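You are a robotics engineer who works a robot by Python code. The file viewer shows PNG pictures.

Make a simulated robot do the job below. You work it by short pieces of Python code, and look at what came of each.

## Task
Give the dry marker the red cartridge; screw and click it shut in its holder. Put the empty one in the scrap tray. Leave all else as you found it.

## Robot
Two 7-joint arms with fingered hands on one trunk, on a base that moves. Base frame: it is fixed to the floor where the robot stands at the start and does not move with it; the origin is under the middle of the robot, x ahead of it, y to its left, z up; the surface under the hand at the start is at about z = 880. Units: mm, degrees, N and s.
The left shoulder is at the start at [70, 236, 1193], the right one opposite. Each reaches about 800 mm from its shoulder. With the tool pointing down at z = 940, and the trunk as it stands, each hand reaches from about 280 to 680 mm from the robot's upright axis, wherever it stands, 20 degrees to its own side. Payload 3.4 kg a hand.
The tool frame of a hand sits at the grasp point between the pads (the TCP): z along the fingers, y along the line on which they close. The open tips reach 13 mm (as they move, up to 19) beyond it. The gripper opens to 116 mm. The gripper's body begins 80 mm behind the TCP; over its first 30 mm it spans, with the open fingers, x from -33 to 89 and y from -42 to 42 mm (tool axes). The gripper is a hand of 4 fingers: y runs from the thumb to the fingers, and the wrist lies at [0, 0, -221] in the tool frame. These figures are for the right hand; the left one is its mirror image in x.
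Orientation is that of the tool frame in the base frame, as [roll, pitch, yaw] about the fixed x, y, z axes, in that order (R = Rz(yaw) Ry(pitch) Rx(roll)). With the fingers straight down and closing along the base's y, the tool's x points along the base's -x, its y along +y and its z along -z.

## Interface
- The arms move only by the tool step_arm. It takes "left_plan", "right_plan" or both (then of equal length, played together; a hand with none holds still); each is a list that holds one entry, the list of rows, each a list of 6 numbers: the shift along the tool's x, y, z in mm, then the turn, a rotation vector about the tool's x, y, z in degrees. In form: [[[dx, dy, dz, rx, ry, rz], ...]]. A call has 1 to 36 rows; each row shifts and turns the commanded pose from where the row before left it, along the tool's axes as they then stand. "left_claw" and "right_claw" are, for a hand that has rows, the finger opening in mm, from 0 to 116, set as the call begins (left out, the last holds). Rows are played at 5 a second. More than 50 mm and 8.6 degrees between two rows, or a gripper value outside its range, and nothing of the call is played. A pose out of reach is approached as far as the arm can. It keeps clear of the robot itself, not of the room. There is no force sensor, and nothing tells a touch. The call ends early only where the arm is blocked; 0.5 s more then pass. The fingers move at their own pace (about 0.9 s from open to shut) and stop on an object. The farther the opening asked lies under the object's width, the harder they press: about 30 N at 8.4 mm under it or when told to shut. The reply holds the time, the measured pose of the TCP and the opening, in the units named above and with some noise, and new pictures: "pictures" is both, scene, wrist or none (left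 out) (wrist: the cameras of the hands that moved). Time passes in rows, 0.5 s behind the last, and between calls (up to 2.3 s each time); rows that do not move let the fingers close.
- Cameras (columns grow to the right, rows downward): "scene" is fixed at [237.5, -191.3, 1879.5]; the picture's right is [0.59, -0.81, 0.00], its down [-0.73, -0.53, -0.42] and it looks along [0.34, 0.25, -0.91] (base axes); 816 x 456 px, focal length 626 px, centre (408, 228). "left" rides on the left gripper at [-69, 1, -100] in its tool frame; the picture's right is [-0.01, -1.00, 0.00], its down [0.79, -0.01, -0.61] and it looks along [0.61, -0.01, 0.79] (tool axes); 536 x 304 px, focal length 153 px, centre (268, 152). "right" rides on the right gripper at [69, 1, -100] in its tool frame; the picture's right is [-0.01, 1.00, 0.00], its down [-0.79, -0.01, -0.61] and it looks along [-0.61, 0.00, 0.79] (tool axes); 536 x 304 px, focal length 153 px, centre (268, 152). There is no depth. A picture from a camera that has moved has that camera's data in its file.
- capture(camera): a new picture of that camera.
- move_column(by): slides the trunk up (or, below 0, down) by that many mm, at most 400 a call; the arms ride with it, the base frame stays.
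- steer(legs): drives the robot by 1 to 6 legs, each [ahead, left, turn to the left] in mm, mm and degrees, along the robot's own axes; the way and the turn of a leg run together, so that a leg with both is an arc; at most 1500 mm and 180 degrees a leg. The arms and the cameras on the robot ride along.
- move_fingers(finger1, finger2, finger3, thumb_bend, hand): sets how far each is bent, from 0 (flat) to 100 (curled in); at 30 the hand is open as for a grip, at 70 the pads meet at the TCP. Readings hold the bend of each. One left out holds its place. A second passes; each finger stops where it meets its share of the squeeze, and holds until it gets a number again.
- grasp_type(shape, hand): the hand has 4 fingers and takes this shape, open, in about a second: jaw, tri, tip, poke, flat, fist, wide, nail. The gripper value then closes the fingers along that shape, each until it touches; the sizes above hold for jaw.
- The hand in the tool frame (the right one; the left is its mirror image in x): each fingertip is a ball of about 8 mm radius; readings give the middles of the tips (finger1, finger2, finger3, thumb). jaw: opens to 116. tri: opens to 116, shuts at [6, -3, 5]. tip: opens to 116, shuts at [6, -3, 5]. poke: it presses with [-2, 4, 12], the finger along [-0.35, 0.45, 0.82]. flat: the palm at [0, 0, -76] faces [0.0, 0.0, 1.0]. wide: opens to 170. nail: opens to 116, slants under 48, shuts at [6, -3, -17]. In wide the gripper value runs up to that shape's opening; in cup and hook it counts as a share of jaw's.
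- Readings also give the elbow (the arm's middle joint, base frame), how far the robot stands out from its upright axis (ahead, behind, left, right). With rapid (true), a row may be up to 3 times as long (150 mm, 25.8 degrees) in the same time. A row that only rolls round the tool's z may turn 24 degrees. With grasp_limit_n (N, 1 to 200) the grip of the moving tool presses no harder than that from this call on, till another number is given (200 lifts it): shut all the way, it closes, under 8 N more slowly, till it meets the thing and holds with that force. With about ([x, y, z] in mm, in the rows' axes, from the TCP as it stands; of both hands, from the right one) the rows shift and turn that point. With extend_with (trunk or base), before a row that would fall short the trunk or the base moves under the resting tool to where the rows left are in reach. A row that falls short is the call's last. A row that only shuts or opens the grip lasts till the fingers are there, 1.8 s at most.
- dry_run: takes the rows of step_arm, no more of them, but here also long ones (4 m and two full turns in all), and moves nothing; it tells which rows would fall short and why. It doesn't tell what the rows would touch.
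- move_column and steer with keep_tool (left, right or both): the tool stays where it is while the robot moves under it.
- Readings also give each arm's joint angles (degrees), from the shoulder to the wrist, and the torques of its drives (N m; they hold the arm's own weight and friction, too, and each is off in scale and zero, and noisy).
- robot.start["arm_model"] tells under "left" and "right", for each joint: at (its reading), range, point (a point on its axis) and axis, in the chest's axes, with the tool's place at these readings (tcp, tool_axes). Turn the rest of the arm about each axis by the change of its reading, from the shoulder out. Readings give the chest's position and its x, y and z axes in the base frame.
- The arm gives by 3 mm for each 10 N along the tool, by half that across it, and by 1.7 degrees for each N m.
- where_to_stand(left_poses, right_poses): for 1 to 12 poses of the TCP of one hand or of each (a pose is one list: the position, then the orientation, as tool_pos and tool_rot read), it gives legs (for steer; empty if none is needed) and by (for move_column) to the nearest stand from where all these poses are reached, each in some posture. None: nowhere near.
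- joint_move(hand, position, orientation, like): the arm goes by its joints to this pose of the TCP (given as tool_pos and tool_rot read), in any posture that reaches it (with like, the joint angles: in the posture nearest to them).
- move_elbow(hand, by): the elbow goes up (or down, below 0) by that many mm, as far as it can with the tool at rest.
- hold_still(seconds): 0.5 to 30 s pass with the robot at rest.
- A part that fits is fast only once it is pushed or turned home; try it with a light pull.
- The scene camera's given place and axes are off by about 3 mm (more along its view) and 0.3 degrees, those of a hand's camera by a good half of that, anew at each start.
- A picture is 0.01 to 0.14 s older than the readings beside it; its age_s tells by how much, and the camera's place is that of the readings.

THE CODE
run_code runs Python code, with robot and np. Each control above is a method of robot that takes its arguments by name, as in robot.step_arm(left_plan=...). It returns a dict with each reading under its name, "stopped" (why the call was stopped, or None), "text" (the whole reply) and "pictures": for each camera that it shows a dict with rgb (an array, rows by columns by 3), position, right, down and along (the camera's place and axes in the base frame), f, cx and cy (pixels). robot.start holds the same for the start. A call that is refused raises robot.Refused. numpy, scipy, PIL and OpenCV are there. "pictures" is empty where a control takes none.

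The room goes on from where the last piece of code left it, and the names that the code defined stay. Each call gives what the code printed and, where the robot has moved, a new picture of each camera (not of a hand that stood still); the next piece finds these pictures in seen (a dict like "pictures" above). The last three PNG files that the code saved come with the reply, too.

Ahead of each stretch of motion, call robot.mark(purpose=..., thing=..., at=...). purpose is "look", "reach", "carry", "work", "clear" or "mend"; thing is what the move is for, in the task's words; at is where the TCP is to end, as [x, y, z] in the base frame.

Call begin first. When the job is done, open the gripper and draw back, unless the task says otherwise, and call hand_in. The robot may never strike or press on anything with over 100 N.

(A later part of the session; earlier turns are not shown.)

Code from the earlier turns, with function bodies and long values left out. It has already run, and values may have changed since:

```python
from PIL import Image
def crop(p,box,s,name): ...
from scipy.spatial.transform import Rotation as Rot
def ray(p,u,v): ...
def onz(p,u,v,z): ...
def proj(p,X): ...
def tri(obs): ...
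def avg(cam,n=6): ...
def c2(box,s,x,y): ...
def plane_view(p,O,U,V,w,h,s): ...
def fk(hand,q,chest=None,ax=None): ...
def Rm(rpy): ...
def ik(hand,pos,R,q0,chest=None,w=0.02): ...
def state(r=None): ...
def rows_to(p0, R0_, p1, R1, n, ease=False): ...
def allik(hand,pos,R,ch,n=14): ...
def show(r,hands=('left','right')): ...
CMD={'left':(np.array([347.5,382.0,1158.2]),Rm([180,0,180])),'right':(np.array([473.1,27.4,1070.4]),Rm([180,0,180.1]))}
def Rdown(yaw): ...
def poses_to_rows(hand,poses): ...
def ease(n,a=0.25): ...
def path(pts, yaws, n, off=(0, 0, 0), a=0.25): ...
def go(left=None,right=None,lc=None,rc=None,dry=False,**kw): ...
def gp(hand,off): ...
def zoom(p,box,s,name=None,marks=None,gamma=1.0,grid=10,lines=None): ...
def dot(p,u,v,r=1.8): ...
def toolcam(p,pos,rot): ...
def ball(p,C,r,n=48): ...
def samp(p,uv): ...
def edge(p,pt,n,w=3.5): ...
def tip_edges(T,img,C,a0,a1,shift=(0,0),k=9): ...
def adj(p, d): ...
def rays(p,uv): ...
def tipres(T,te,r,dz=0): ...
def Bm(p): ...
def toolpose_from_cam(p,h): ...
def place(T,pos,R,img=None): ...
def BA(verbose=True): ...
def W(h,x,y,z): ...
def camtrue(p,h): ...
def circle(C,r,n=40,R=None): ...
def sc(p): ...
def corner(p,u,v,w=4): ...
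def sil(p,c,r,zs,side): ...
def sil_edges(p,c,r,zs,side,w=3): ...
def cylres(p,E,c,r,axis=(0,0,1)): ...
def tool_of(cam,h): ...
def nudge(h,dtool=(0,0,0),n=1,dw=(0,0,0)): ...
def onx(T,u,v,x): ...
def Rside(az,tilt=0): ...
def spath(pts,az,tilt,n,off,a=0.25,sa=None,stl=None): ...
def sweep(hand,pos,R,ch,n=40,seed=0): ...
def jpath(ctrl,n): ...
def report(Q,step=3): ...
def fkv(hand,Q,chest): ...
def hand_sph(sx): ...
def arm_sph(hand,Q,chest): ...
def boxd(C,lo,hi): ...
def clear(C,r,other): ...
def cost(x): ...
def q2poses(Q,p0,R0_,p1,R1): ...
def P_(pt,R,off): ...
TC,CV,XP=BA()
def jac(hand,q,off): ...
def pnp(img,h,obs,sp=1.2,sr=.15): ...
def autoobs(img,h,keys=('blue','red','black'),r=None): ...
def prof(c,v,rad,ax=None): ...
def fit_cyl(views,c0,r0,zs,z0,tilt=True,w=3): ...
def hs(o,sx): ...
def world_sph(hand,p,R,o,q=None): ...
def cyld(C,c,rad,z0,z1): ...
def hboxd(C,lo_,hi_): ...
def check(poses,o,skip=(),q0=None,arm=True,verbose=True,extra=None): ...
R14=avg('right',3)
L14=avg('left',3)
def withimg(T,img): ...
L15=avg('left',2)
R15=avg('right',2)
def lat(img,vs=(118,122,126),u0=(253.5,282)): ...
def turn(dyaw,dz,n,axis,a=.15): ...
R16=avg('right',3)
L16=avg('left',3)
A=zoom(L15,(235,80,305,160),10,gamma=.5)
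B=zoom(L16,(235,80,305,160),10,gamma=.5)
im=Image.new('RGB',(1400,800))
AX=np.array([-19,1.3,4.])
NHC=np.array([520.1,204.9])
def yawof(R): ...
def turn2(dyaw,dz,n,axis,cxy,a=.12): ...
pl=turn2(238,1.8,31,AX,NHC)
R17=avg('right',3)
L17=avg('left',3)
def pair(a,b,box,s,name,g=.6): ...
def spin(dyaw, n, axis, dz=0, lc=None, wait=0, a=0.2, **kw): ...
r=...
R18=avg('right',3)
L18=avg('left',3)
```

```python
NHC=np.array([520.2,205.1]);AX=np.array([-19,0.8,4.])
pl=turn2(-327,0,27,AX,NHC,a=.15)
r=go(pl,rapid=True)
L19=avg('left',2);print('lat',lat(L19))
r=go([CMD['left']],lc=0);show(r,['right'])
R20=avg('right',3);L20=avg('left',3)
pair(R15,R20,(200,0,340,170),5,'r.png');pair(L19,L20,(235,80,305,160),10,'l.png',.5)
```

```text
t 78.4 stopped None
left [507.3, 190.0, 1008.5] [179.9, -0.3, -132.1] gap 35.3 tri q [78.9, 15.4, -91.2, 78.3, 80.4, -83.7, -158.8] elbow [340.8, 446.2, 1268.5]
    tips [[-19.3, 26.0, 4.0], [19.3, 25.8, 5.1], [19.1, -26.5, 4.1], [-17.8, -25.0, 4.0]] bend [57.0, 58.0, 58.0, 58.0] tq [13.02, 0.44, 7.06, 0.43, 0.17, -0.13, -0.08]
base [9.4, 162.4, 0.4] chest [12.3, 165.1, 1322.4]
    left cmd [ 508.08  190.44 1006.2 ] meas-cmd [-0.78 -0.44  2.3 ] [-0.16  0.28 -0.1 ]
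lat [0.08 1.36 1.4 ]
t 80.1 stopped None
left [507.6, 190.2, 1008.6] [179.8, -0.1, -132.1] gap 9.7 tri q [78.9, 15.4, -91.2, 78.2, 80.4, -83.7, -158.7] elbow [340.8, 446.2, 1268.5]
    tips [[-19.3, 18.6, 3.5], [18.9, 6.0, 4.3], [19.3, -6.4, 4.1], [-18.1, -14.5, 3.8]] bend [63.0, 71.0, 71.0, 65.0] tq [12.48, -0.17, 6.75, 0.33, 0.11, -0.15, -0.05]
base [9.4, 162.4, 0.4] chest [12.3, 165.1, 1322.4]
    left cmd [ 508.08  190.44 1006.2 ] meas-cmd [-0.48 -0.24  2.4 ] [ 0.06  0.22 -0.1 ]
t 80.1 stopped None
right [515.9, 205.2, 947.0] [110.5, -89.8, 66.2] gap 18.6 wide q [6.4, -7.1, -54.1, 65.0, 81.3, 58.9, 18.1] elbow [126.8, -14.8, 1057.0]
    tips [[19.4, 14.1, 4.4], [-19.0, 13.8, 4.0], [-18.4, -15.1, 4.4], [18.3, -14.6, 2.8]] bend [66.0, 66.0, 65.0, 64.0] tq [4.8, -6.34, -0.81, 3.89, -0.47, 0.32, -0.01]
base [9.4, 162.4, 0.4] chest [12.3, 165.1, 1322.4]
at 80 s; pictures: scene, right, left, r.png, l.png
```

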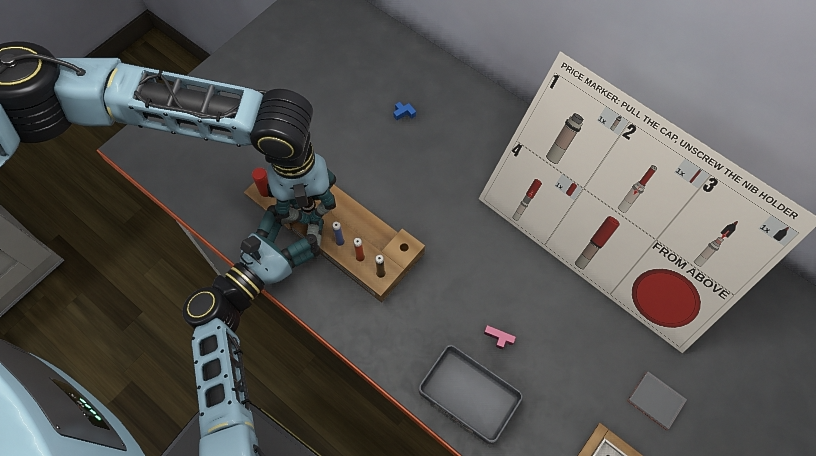

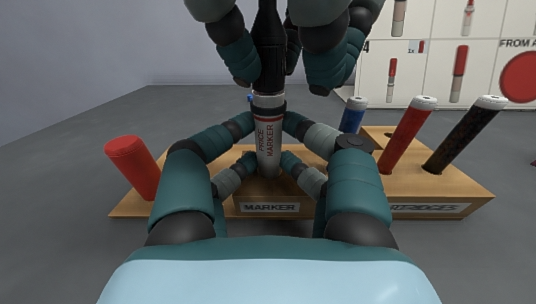

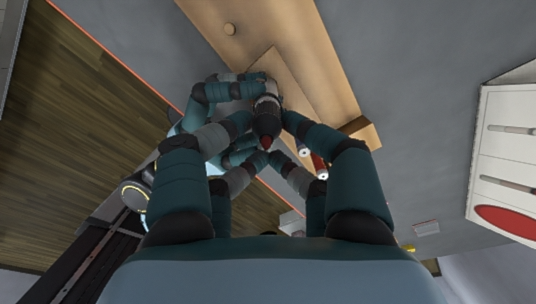

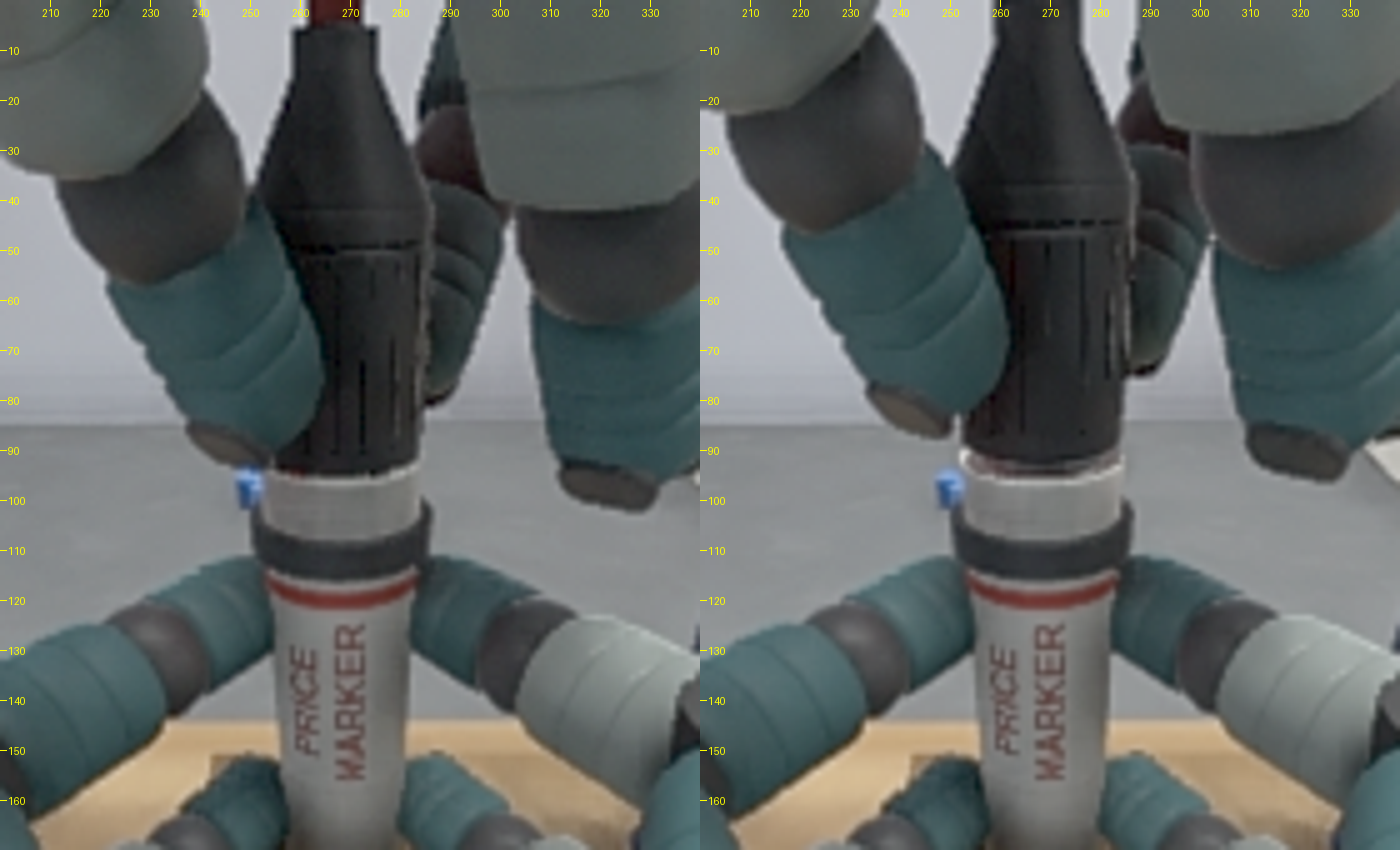

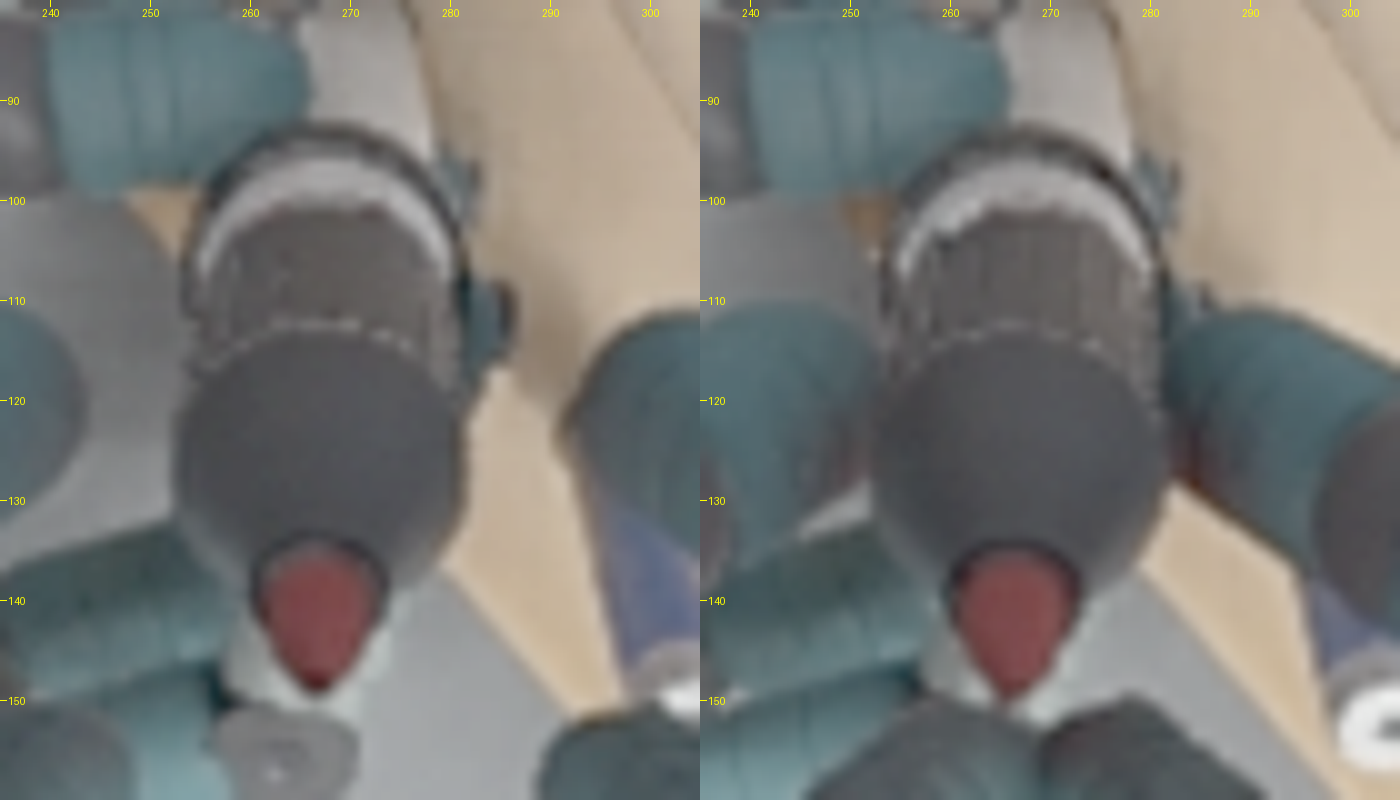

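```python
AX=np.array([-19,1.4,4.])
pl=turn2(327,3.2,31,AX,NHC,a=.1)
r=go(pl,rapid=True);show(r,['right'])
R21=avg('right',3);L21=avg('left',3)
pair(R17,R21,(200,0,340,170),5,'r.png');pair(L17,L21,(235,80,305,160),10,'l.png',.5)
```

```text
t 87.0 stopped None
left [501.4, 198.7, 1009.6] [-179.9, -0.1, -164.9] gap 10.1 tri q [64.0, 15.4, -71.1, 81.7, 63.3, -96.8, 165.4] elbow [327.0, 448.4, 1208.8]
    tips [[-19.1, 16.2, 3.7], [19.4, 4.4, 4.4], [19.2, -4.7, 4.6], [-18.2, -12.6, 3.1]] bend [65.0, 72.0, 72.0, 65.0] tq [12.09, -1.36, 7.06, 2.79, 0.43, 0.2, -0.01]
base [9.4, 162.4, 0.4] chest [13.2, 164.8, 1320.1]
    left cmd [ 502.21  198.83 1009.4 ] meas-cmd [-0.81 -0.13  0.2 ] [-0.12  0.07  0.1 ]
t 87.0 stopped None
right [515.8, 205.1, 947.4] [90.1, -89.9, 86.8] gap 18.9 wide q [6.2, -7.0, -54.1, 65.6, 81.4, 58.9, 17.8] elbow [122.8, -15.3, 1055.4]
    tips [[19.4, 14.1, 4.4], [-19.0, 13.8, 4.0], [-19.7, -14.3, 2.6], [18.3, -14.6, 2.8]] bend [66.0, 66.0, 66.0, 64.0] tq [4.15, -6.18, -1.35, 3.58, -0.29, -0.25, 0.06]
base [9.4, 162.4, 0.4] chest [13.2, 164.8, 1320.1]
at 87 s; pictures: scene, right, left, r.png, l.png
```

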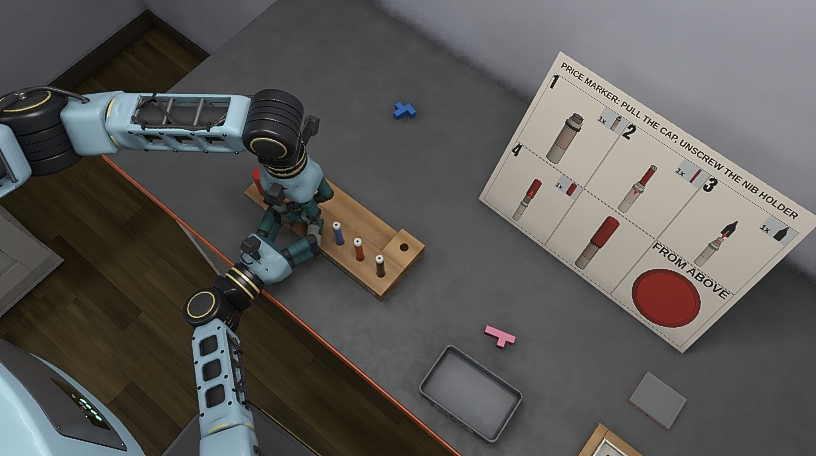

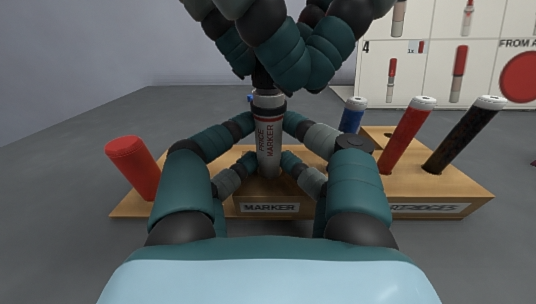

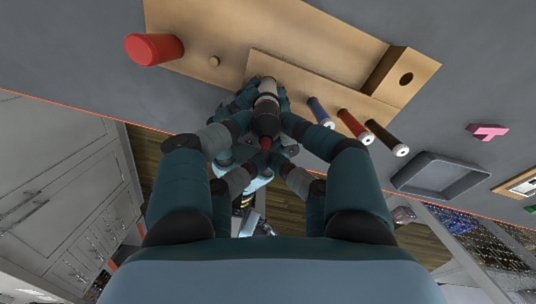

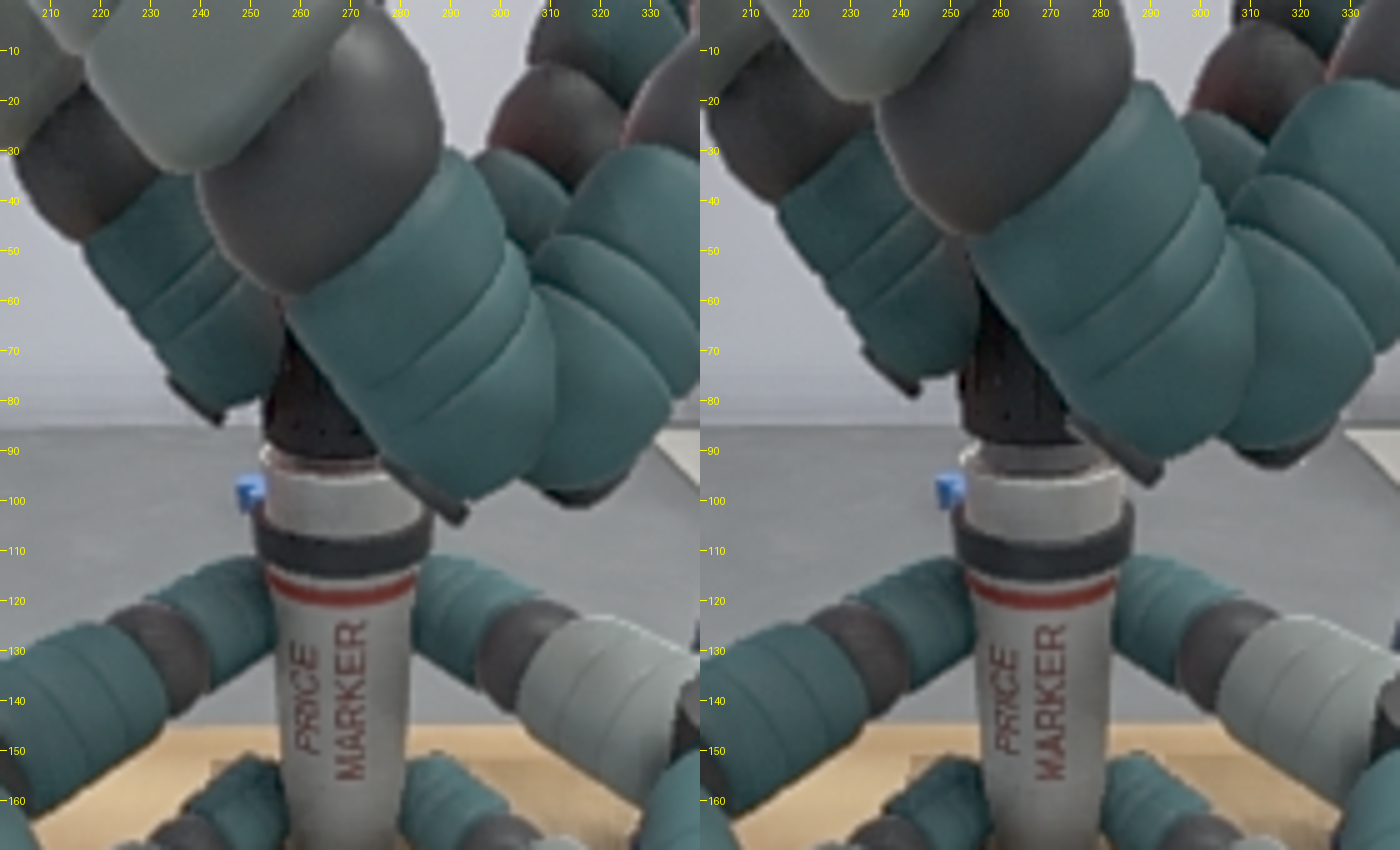

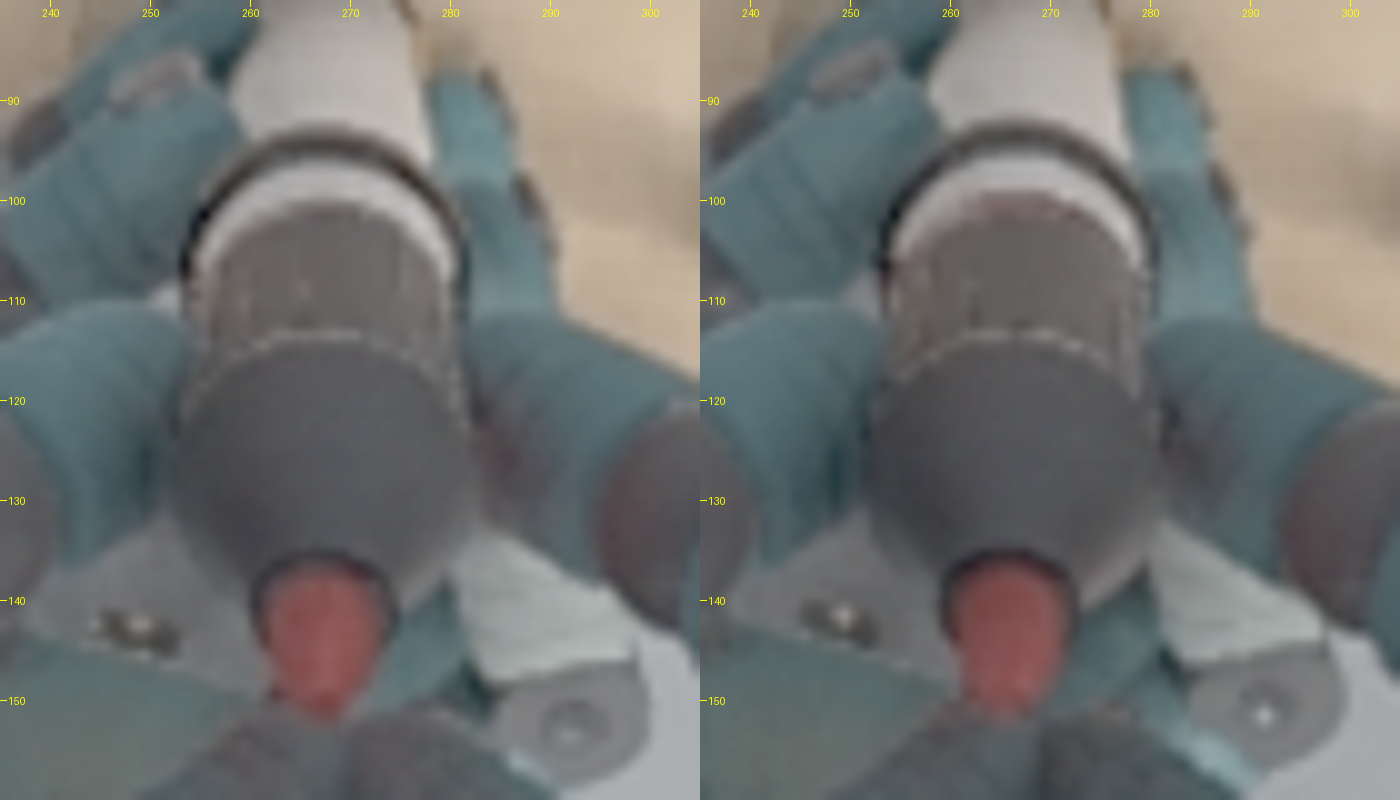

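```python
NIBFREE=(CMD['left'][0].copy(),CMD['left'][1].copy())
r=go(nudge('left',dw=(0,0,3),n=2));show(r,['right'])
R22=avg('right',3);L22=avg('left',3)
pair(R21,R22,(230,50,310,140),9,'r.png')
```

```text
t 88.1 stopped None
left [502.1, 199.0, 1010.7] [-179.9, -0.3, -165.0] gap 10.1 tri q [64.0, 15.5, -70.8, 81.8, 63.5, -97.0, 165.2] elbow [326.2, 447.7, 1208.2]
    tips [[-19.1, 16.2, 3.7], [19.4, 4.4, 4.4], [19.2, -4.7, 4.6], [-18.2, -12.6, 3.1]] bend [65.0, 72.0, 72.0, 65.0] tq [14.37, -2.29, 8.09, 3.22, 0.35, 0.12, -0.01]
base [9.4, 162.4, 0.4] chest [13.2, 164.8, 1320.1]
    left cmd [ 502.21  198.83 1012.4 ] meas-cmd [-0.11  0.17 -1.7 ] [-0.17  0.26  0.  ]
t 88.1 stopped None
right [514.9, 203.8, 948.0] [34.0, -89.9, 142.8] gap 18.9 wide q [6.2, -7.0, -54.1, 65.8, 81.4, 58.9, 17.7] elbow [122.8, -15.3, 1055.4]
    tips [[19.4, 14.1, 4.4], [-19.0, 13.8, 4.0], [-19.7, -14.3, 2.6], [18.3, -14.6, 2.8]] bend [66.0, 66.0, 66.0, 64.0] tq [3.07, -5.58, -0.79, 2.65, 0.25, -0.68, 0.03]
base [9.4, 162.4, 0.4] chest [13.2, 164.8, 1320.1]
at 88 s; pictures: scene, right, r.png
```

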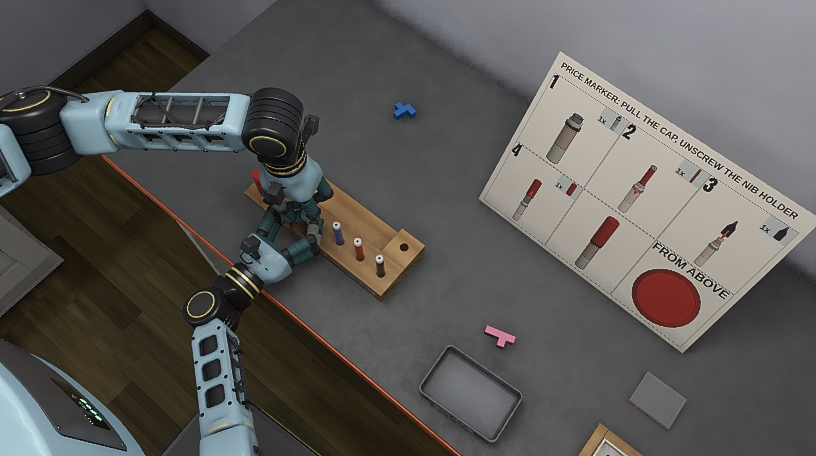

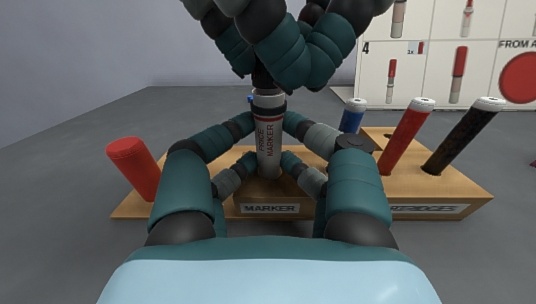

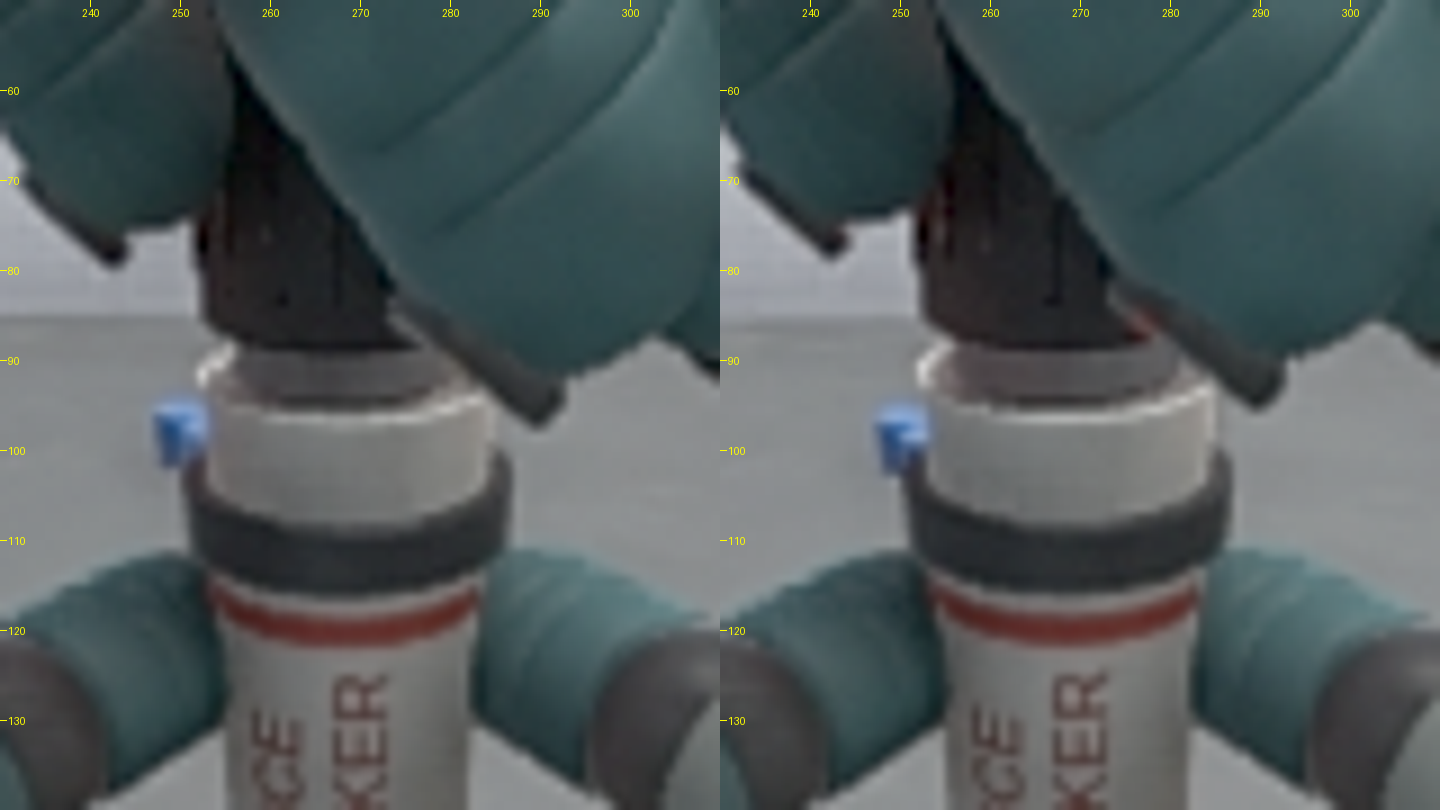

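```python
r=go([CMD['left']],lc=36)
AX=np.array([-19,0.8,4.])
r=go(turn2(-327,-4.0,27,AX,NHC,a=.15),rapid=True)
L23=avg('left',2);print('lat',lat(L23));R23=avg('right',2)
r=go([CMD['left']],lc=0)
AX=np.array([-19,1.4,4.])
pl=turn2(130,4.5,14,AX,NHC,a=.15)
r=go(pl,rapid=True);show(r,['right'])
R24=avg('right',3);L24=avg('left',3)
pair(R23,R24,(230,20,310,130),8,'r.png');pair(L23,L24,(235,80,305,160),10,'l.png',.5)
```

```text
t 89.8 stopped None
left [500.6, 198.1, 1013.4] [-179.9, -0.1, -165.0] gap 35.9 tri q [64.1, 15.6, -70.8, 82.1, 63.5, -97.1, 165.4] elbow [328.9, 447.7, 1210.4]
    tips [[-19.0, 25.7, 3.7], [18.9, 26.8, 4.9], [18.1, -25.9, 4.2], [-18.8, -25.2, 5.1]] bend [58.0, 58.0, 58.0, 58.0] tq [12.16, -0.76, 6.51, 1.98, 0.12, -0.1, -0.03]
base [9.4, 162.4, 0.4] chest [13.2, 164.8, 1320.1]
    left cmd [ 502.21  198.83 1012.4 ] meas-cmd [-1.61 -0.73  1.  ] [-0.12  0.07  0.  ]
t 95.8 stopped None
left [506.9, 191.2, 1009.0] [179.8, -0.1, -131.8] gap 35.9 tri q [79.6, 15.6, -91.6, 78.7, 81.0, -83.8, -158.4] elbow [344.8, 448.8, 1271.6]
    tips [[-19.0, 25.7, 3.7], [18.9, 26.8, 4.9], [18.1, -25.9, 4.2], [-18.8, -25.2, 5.1]] bend [58.0, 58.0, 58.0, 58.0] tq [13.16, 0.56, 6.84, 0.08, 0.12, -0.12, -0.06]
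base [9.4, 162.4, 0.4] chest [12.2, 163.7, 1318.8]
    left cmd [ 508.08  190.44 1008.4 ] meas-cmd [-1.18  0.76  0.6 ] [0.06 0.22 0.2 ]
lat [-0.1   0.54  0.76]
t 97.5 stopped None
left [507.0, 191.3, 1008.3] [179.8, -0.1, -131.9] gap 13.2 tri q [79.5, 15.6, -91.6, 78.8, 81.0, -83.8, -158.2] elbow [346.7, 446.3, 1271.0]
    tips [[-18.3, 19.2, 4.9], [18.5, 11.3, 3.7], [19.3, -7.0, 5.0], [-18.2, -16.6, 5.1]] bend [63.0, 68.0, 71.0, 64.0] tq [12.13, 0.14, 6.64, 0.75, 0.22, -0.23, -0.04]
base [9.4, 162.4, 0.4] chest [12.2, 163.7, 1318.8]
    left cmd [ 508.08  190.44 1008.4 ] meas-cmd [-1.08  0.86 -0.1 ] [0.06 0.22 0.1 ]
t 101.1 stopped None
left [537.4, 204.9, 1012.4] [179.8, 0.1, -2.1] gap 12.8 tri q [77.0, 14.4, -86.1, 71.0, 77.9, -86.3, -35.8] elbow [343.9, 438.6, 1259.9]
    tips [[-18.6, 15.0, 4.0], [18.2, 6.8, 3.4], [19.1, -2.9, 2.2], [-19.3, -14.1, 2.6]] bend [65.0, 71.0, 73.0, 64.0] tq [17.87, -0.74, 9.04, 1.28, 0.28, -0.35, -0.04]
base [9.4, 162.4, 0.4] chest [12.1, 163.5, 1319.3]
    left cmd [ 539.24  205.84 1012.9 ] meas-cmd [-1.84 -0.94 -0.5 ] [-0.2   0.11 -0.1 ]
t 101.1 stopped None
right [514.9, 205.1, 950.6] [24.8, -89.8, 151.9] gap 18.7 wide q [6.1, -7.0, -54.0, 66.2, 81.5, 58.7, 17.3] elbow [123.0, -15.8, 1054.4]
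    tips [[19.4, 14.1, 4.4], [-19.0, 13.8, 4.0], [-19.7, -14.3, 2.6], [19.0, -15.2, 3.0]] bend [66.0, 66.0, 66.0, 64.0] tq [1.82, -4.36, -1.06, 0.64, 0.79, -0.7, 0.03]
base [9.4, 162.4, 0.4] chest [12.1, 163.5, 1319.3]
at 101 s; pictures: scene, right, left, r.png, l.png
```

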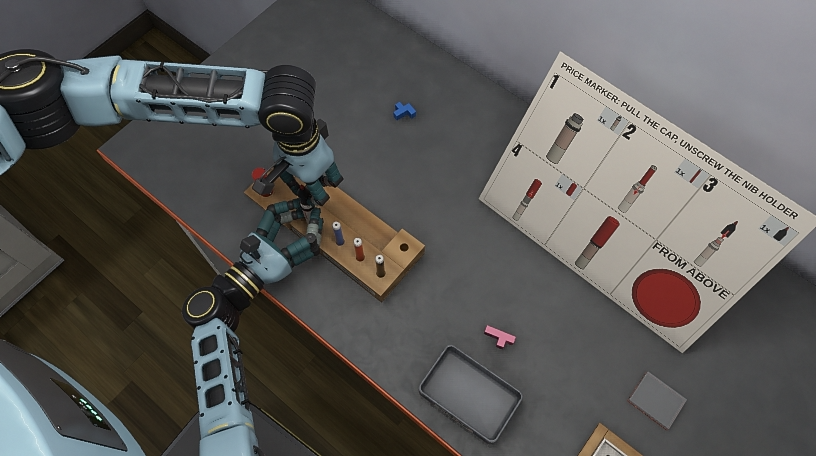

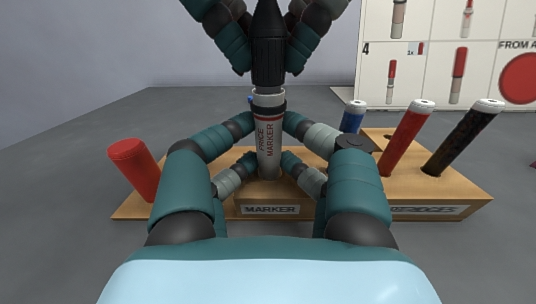

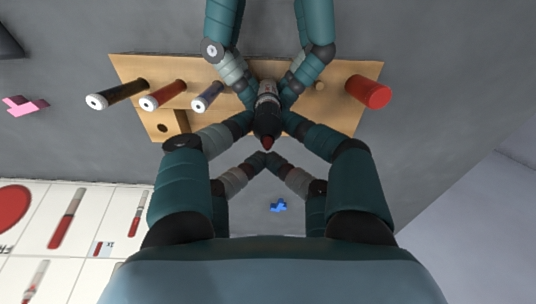

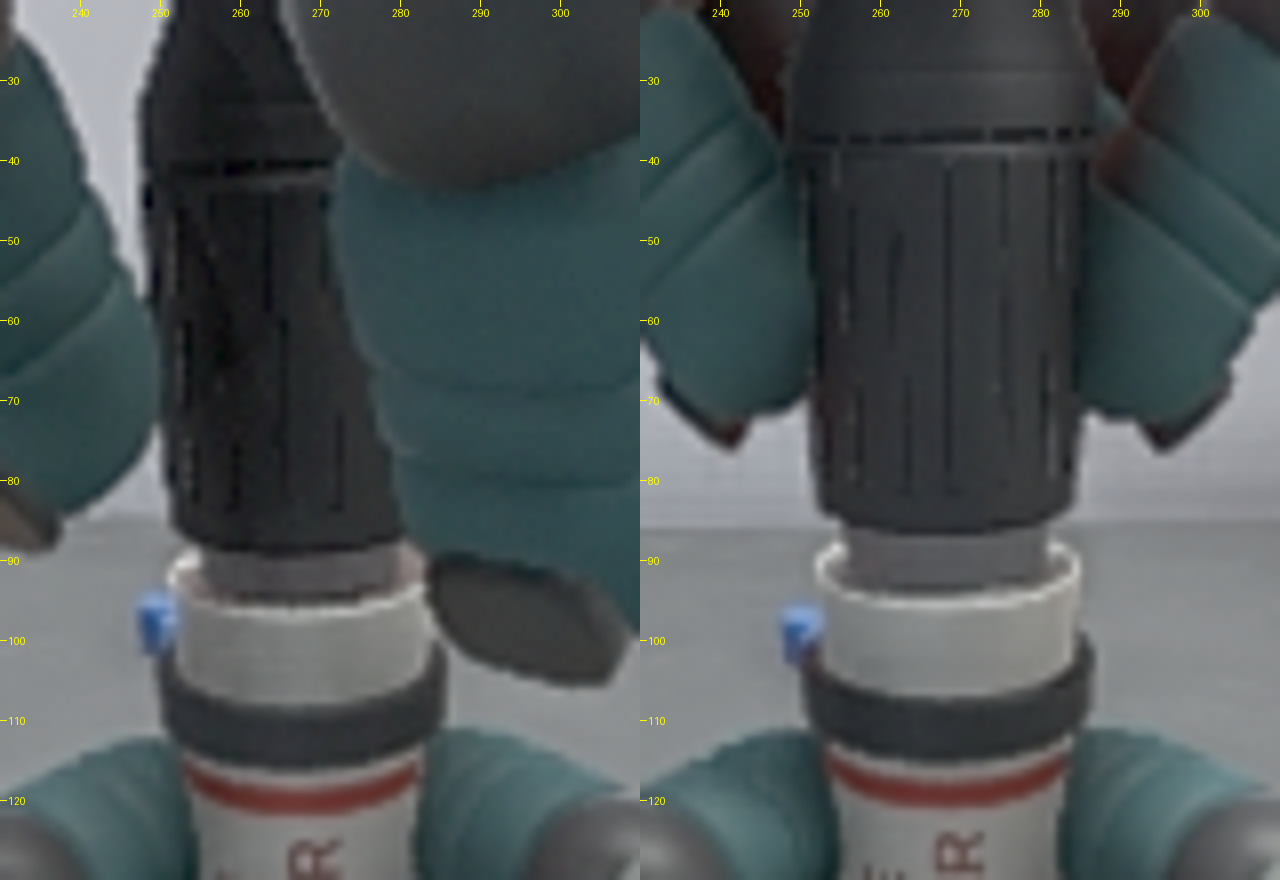

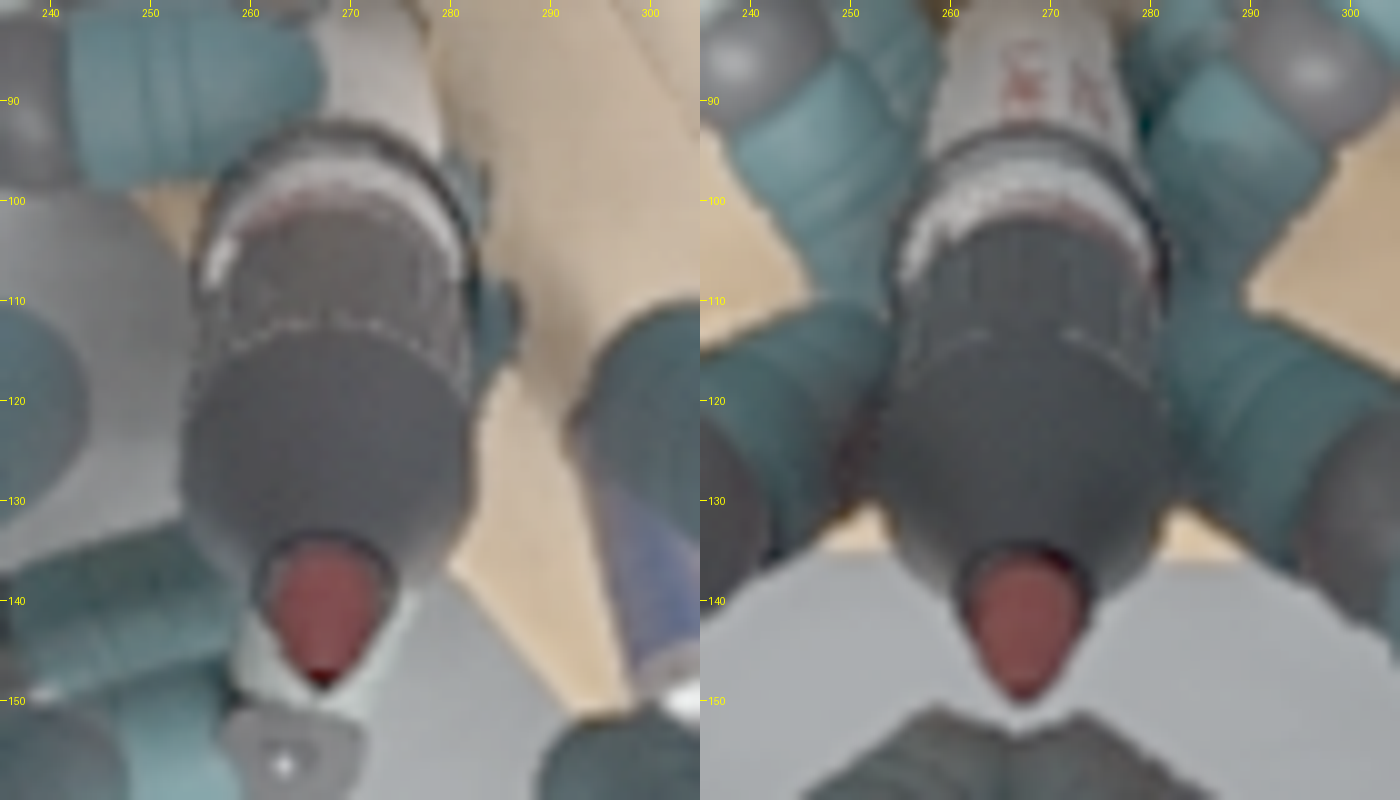

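```python
p0,R0_=CMD['left'];c=p0+R0_@AX;pl=[]
for s in ease(19,.12):
    R=Rot.from_euler('z',197*s,degrees=True).as_matrix()@R0_;pl.append((c+[0,0,1.1*s-1.9*min(1,s*8)]-R@AX,R))
r=go(pl,rapid=True);show(r,['right'])
R25=avg('right',3);L25=avg('left',3)
pair(R21,R25,(230,50,310,140),9,'r.png')
```

```text
t 105.6 stopped None
left [500.2, 198.5, 1013.6] [-179.8, -0.3, -165.1] gap 12.4 tri q [64.3, 15.7, -71.1, 81.8, 64.0, -96.7, 165.3] elbow [327.3, 446.8, 1213.8]
    tips [[-18.6, 15.0, 4.0], [18.2, 6.8, 3.4], [19.1, -2.9, 2.2], [-19.3, -14.1, 2.6]] bend [65.0, 71.0, 73.0, 64.0] tq [15.27, -2.39, 9.13, 3.89, 0.17, 0.55, -0.13]
base [9.4, 162.4, 0.4] chest [12.1, 163.5, 1322.0]
    left cmd [ 502.21  198.83 1012.1 ] meas-cmd [-2.01 -0.33  1.5 ] [-0.27  0.24 -0.1 ]
t 105.6 stopped None
right [516.0, 204.2, 949.5] [-34.4, -90.0, -148.9] gap 18.7 wide q [6.3, -7.0, -54.1, 65.5, 81.3, 58.9, 18.0] elbow [126.7, -15.8, 1057.8]
    tips [[19.4, 14.1, 4.4], [-19.0, 13.8, 4.0], [-19.7, -14.3, 2.6], [19.0, -15.2, 3.0]] bend [66.0, 66.0, 66.0, 64.0] tq [2.13, -5.1, -1.59, 1.54, 0.67, -1.36, -0.06]
base [9.4, 162.4, 0.4] chest [12.1, 163.5, 1322.0]
at 106 s; pictures: scene, right, left, r.png
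```

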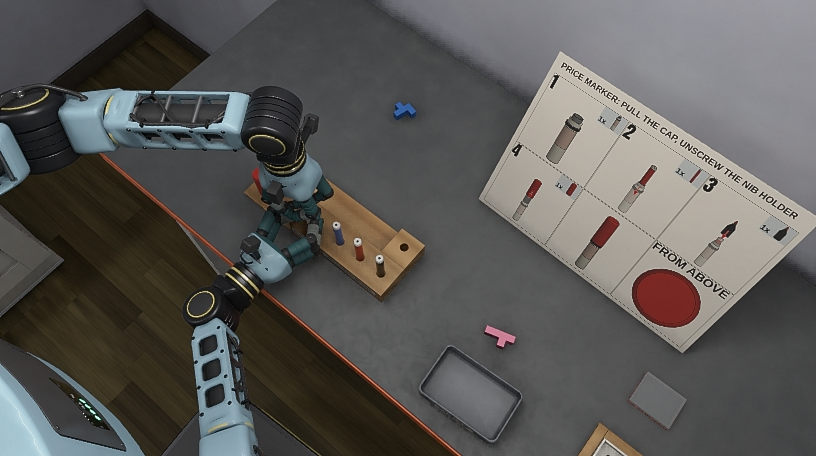

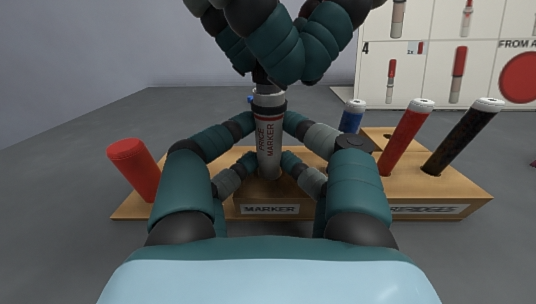

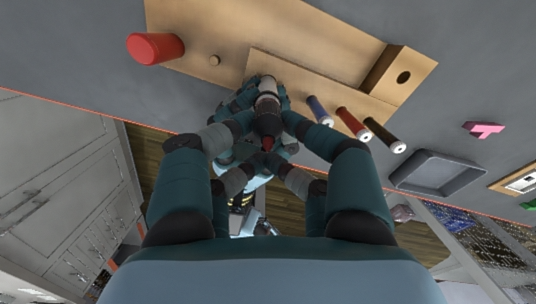

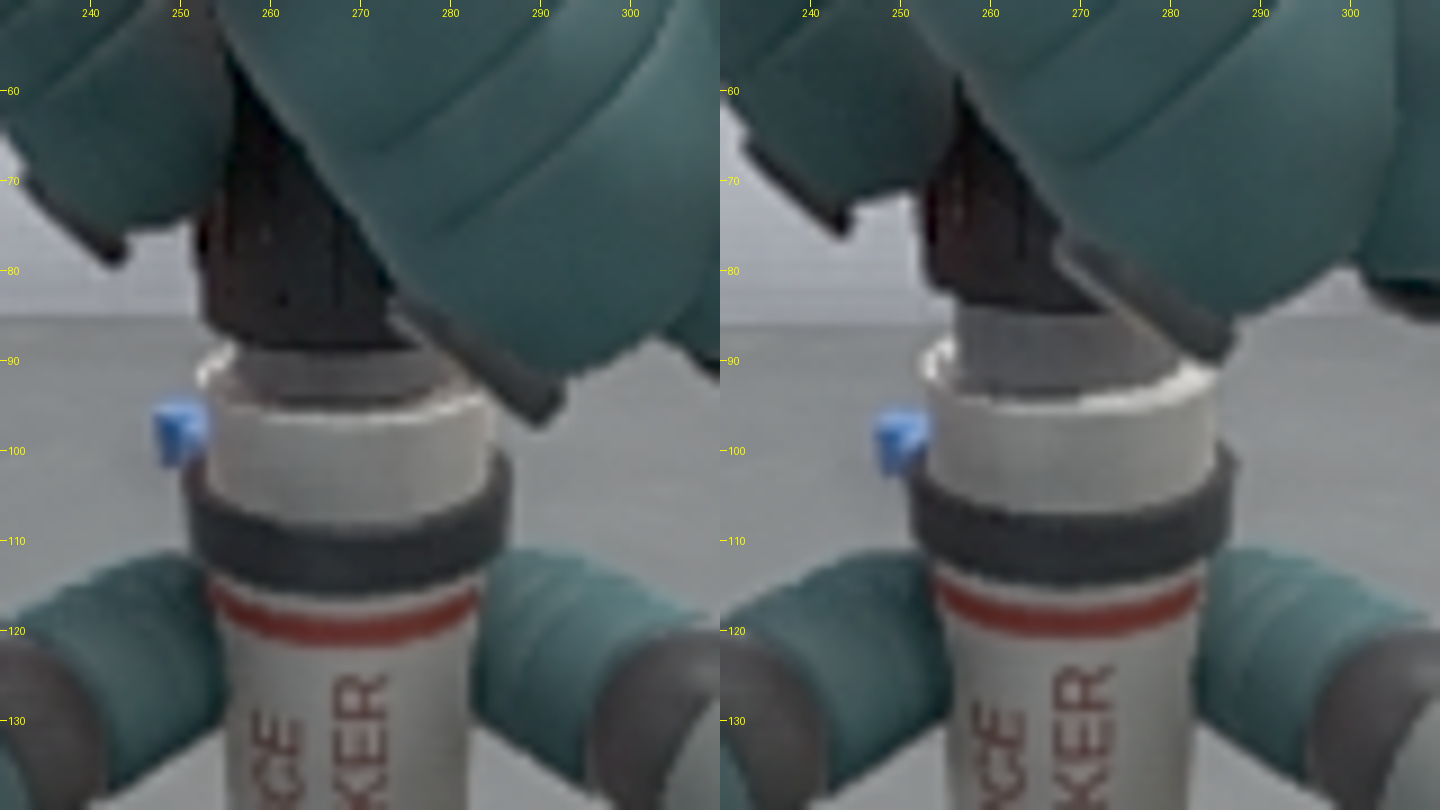

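```python
r=go([CMD['left']],lc=36)
AX=np.array([-19,0.8,4.])
r=go(turn2(-327,-1.6,27,AX,NHC,a=.15),rapid=True)
L26=avg('left',2);print('lat',lat(L26));R26=avg('right',2)
r=go([CMD['left']],lc=0)
AX=np.array([-19,1.1,4.])
pl=turn2(140,2.6,15,AX,NHC,a=.15)
r=go(pl,rapid=True);show(r,['right'])
R27=avg('right',3);L27=avg('left',3)
pair(R26,R27,(230,20,310,130),8,'r.png');pair(L26,L27,(235,80,305,160),10,'l.png',.5)
```

```text
t 107.0 stopped None
left [500.5, 198.0, 1013.6] [180.0, 0.1, -165.0] gap 35.7 tri q [64.4, 15.6, -71.2, 82.0, 63.7, -96.8, 165.5] elbow [327.3, 446.8, 1213.8]
    tips [[-19.8, 25.3, 3.5], [18.5, 24.8, 3.7], [18.8, -24.6, 5.8], [-18.5, -25.8, 5.5]] bend [58.0, 58.0, 58.0, 58.0] tq [11.79, -0.22, 6.45, 1.87, 0.13, -0.12, -0.01]
base [9.4, 162.4, 0.4] chest [12.3, 163.5, 1322.0]
    left cmd [ 502.21  198.83 1012.1 ] meas-cmd [-1.71 -0.83  1.5 ] [ 0.03 -0.1   0.  ]
t 113.0 stopped None
left [506.5, 191.2, 1011.5] [179.9, 0.0, -132.2] gap 36.0 tri q [79.5, 15.6, -91.6, 78.9, 80.8, -83.8, -158.4] elbow [344.6, 447.6, 1268.7]
    tips [[-19.8, 25.3, 3.5], [19.2, 26.2, 4.5], [18.9, -26.0, 5.3], [-18.5, -25.8, 5.5]] bend [58.0, 58.0, 58.0, 58.0] tq [13.17, 0.39, 6.99, 0.07, 0.15, -0.2, -0.07]
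base [9.4, 162.4, 0.4] chest [12.1, 164.8, 1321.2]
    left cmd [ 508.08  190.44 1010.5 ] meas-cmd [-1.58  0.76  1.  ] [ 0.07  0.07 -0.2 ]
lat [-0.08  0.43  0.38]
t 114.7 stopped None
left [506.9, 191.4, 1011.8] [179.9, -0.1, -132.1] gap 14.8 tri q [79.5, 15.6, -91.6, 78.8, 80.8, -83.8, -158.4] elbow [344.6, 447.6, 1268.7]
    tips [[-19.6, 17.6, 4.0], [18.8, 9.5, 3.8], [18.4, -4.8, 3.0], [-19.7, -15.3, 4.0]] bend [64.0, 69.0, 72.0, 64.0] tq [12.53, -0.16, 7.03, 0.51, 0.12, -0.12, -0.07]
base [9.4, 162.4, 0.4] chest [12.1, 164.8, 1321.2]
    left cmd [ 508.08  190.44 1010.5 ] meas-cmd [-1.18  0.96  1.3 ] [-0.01  0.14 -0.1 ]
t 118.2 stopped None
left [537.7, 209.0, 1015.3] [179.9, 0.3, 7.7] gap 14.9 tri q [76.4, 14.9, -85.1, 71.3, 77.3, -87.1, -26.4] elbow [340.1, 443.1, 1259.0]
    tips [[-19.4, 14.9, 2.5], [18.8, 6.2, 1.8], [19.7, -1.9, 1.9], [-17.5, -14.3, 3.6]] bend [65.0, 71.0, 73.0, 64.0] tq [12.59, 0.56, 6.63, 0.76, 0.13, -0.17, -0.03]
base [9.4, 162.4, 0.4] chest [11.5, 164.7, 1321.5]
    left cmd [ 538.86  208.83 1013.1 ] meas-cmd [-1.16  0.17  2.2 ] [-0.14  0.28 -0.3 ]
t 118.2 stopped None
right [516.6, 203.0, 946.9] [118.2, -89.8, 58.3] gap 18.6 wide q [6.7, -6.9, -54.7, 65.2, 82.1, 59.3, 17.9] elbow [126.9, -14.9, 1055.0]
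    tips [[19.4, 14.1, 4.4], [-19.0, 13.8, 4.0], [-19.7, -14.3, 2.6], [19.0, -14.7, 3.2]] bend [66.0, 66.0, 66.0, 64.0] tq [4.81, -6.38, -1.0, 4.27, -0.46, 0.28, 0.06]
base [9.4, 162.4, 0.4] chest [11.5, 164.7, 1321.5]
at 118 s; pictures: scene, right, left, r.png, l.png
```

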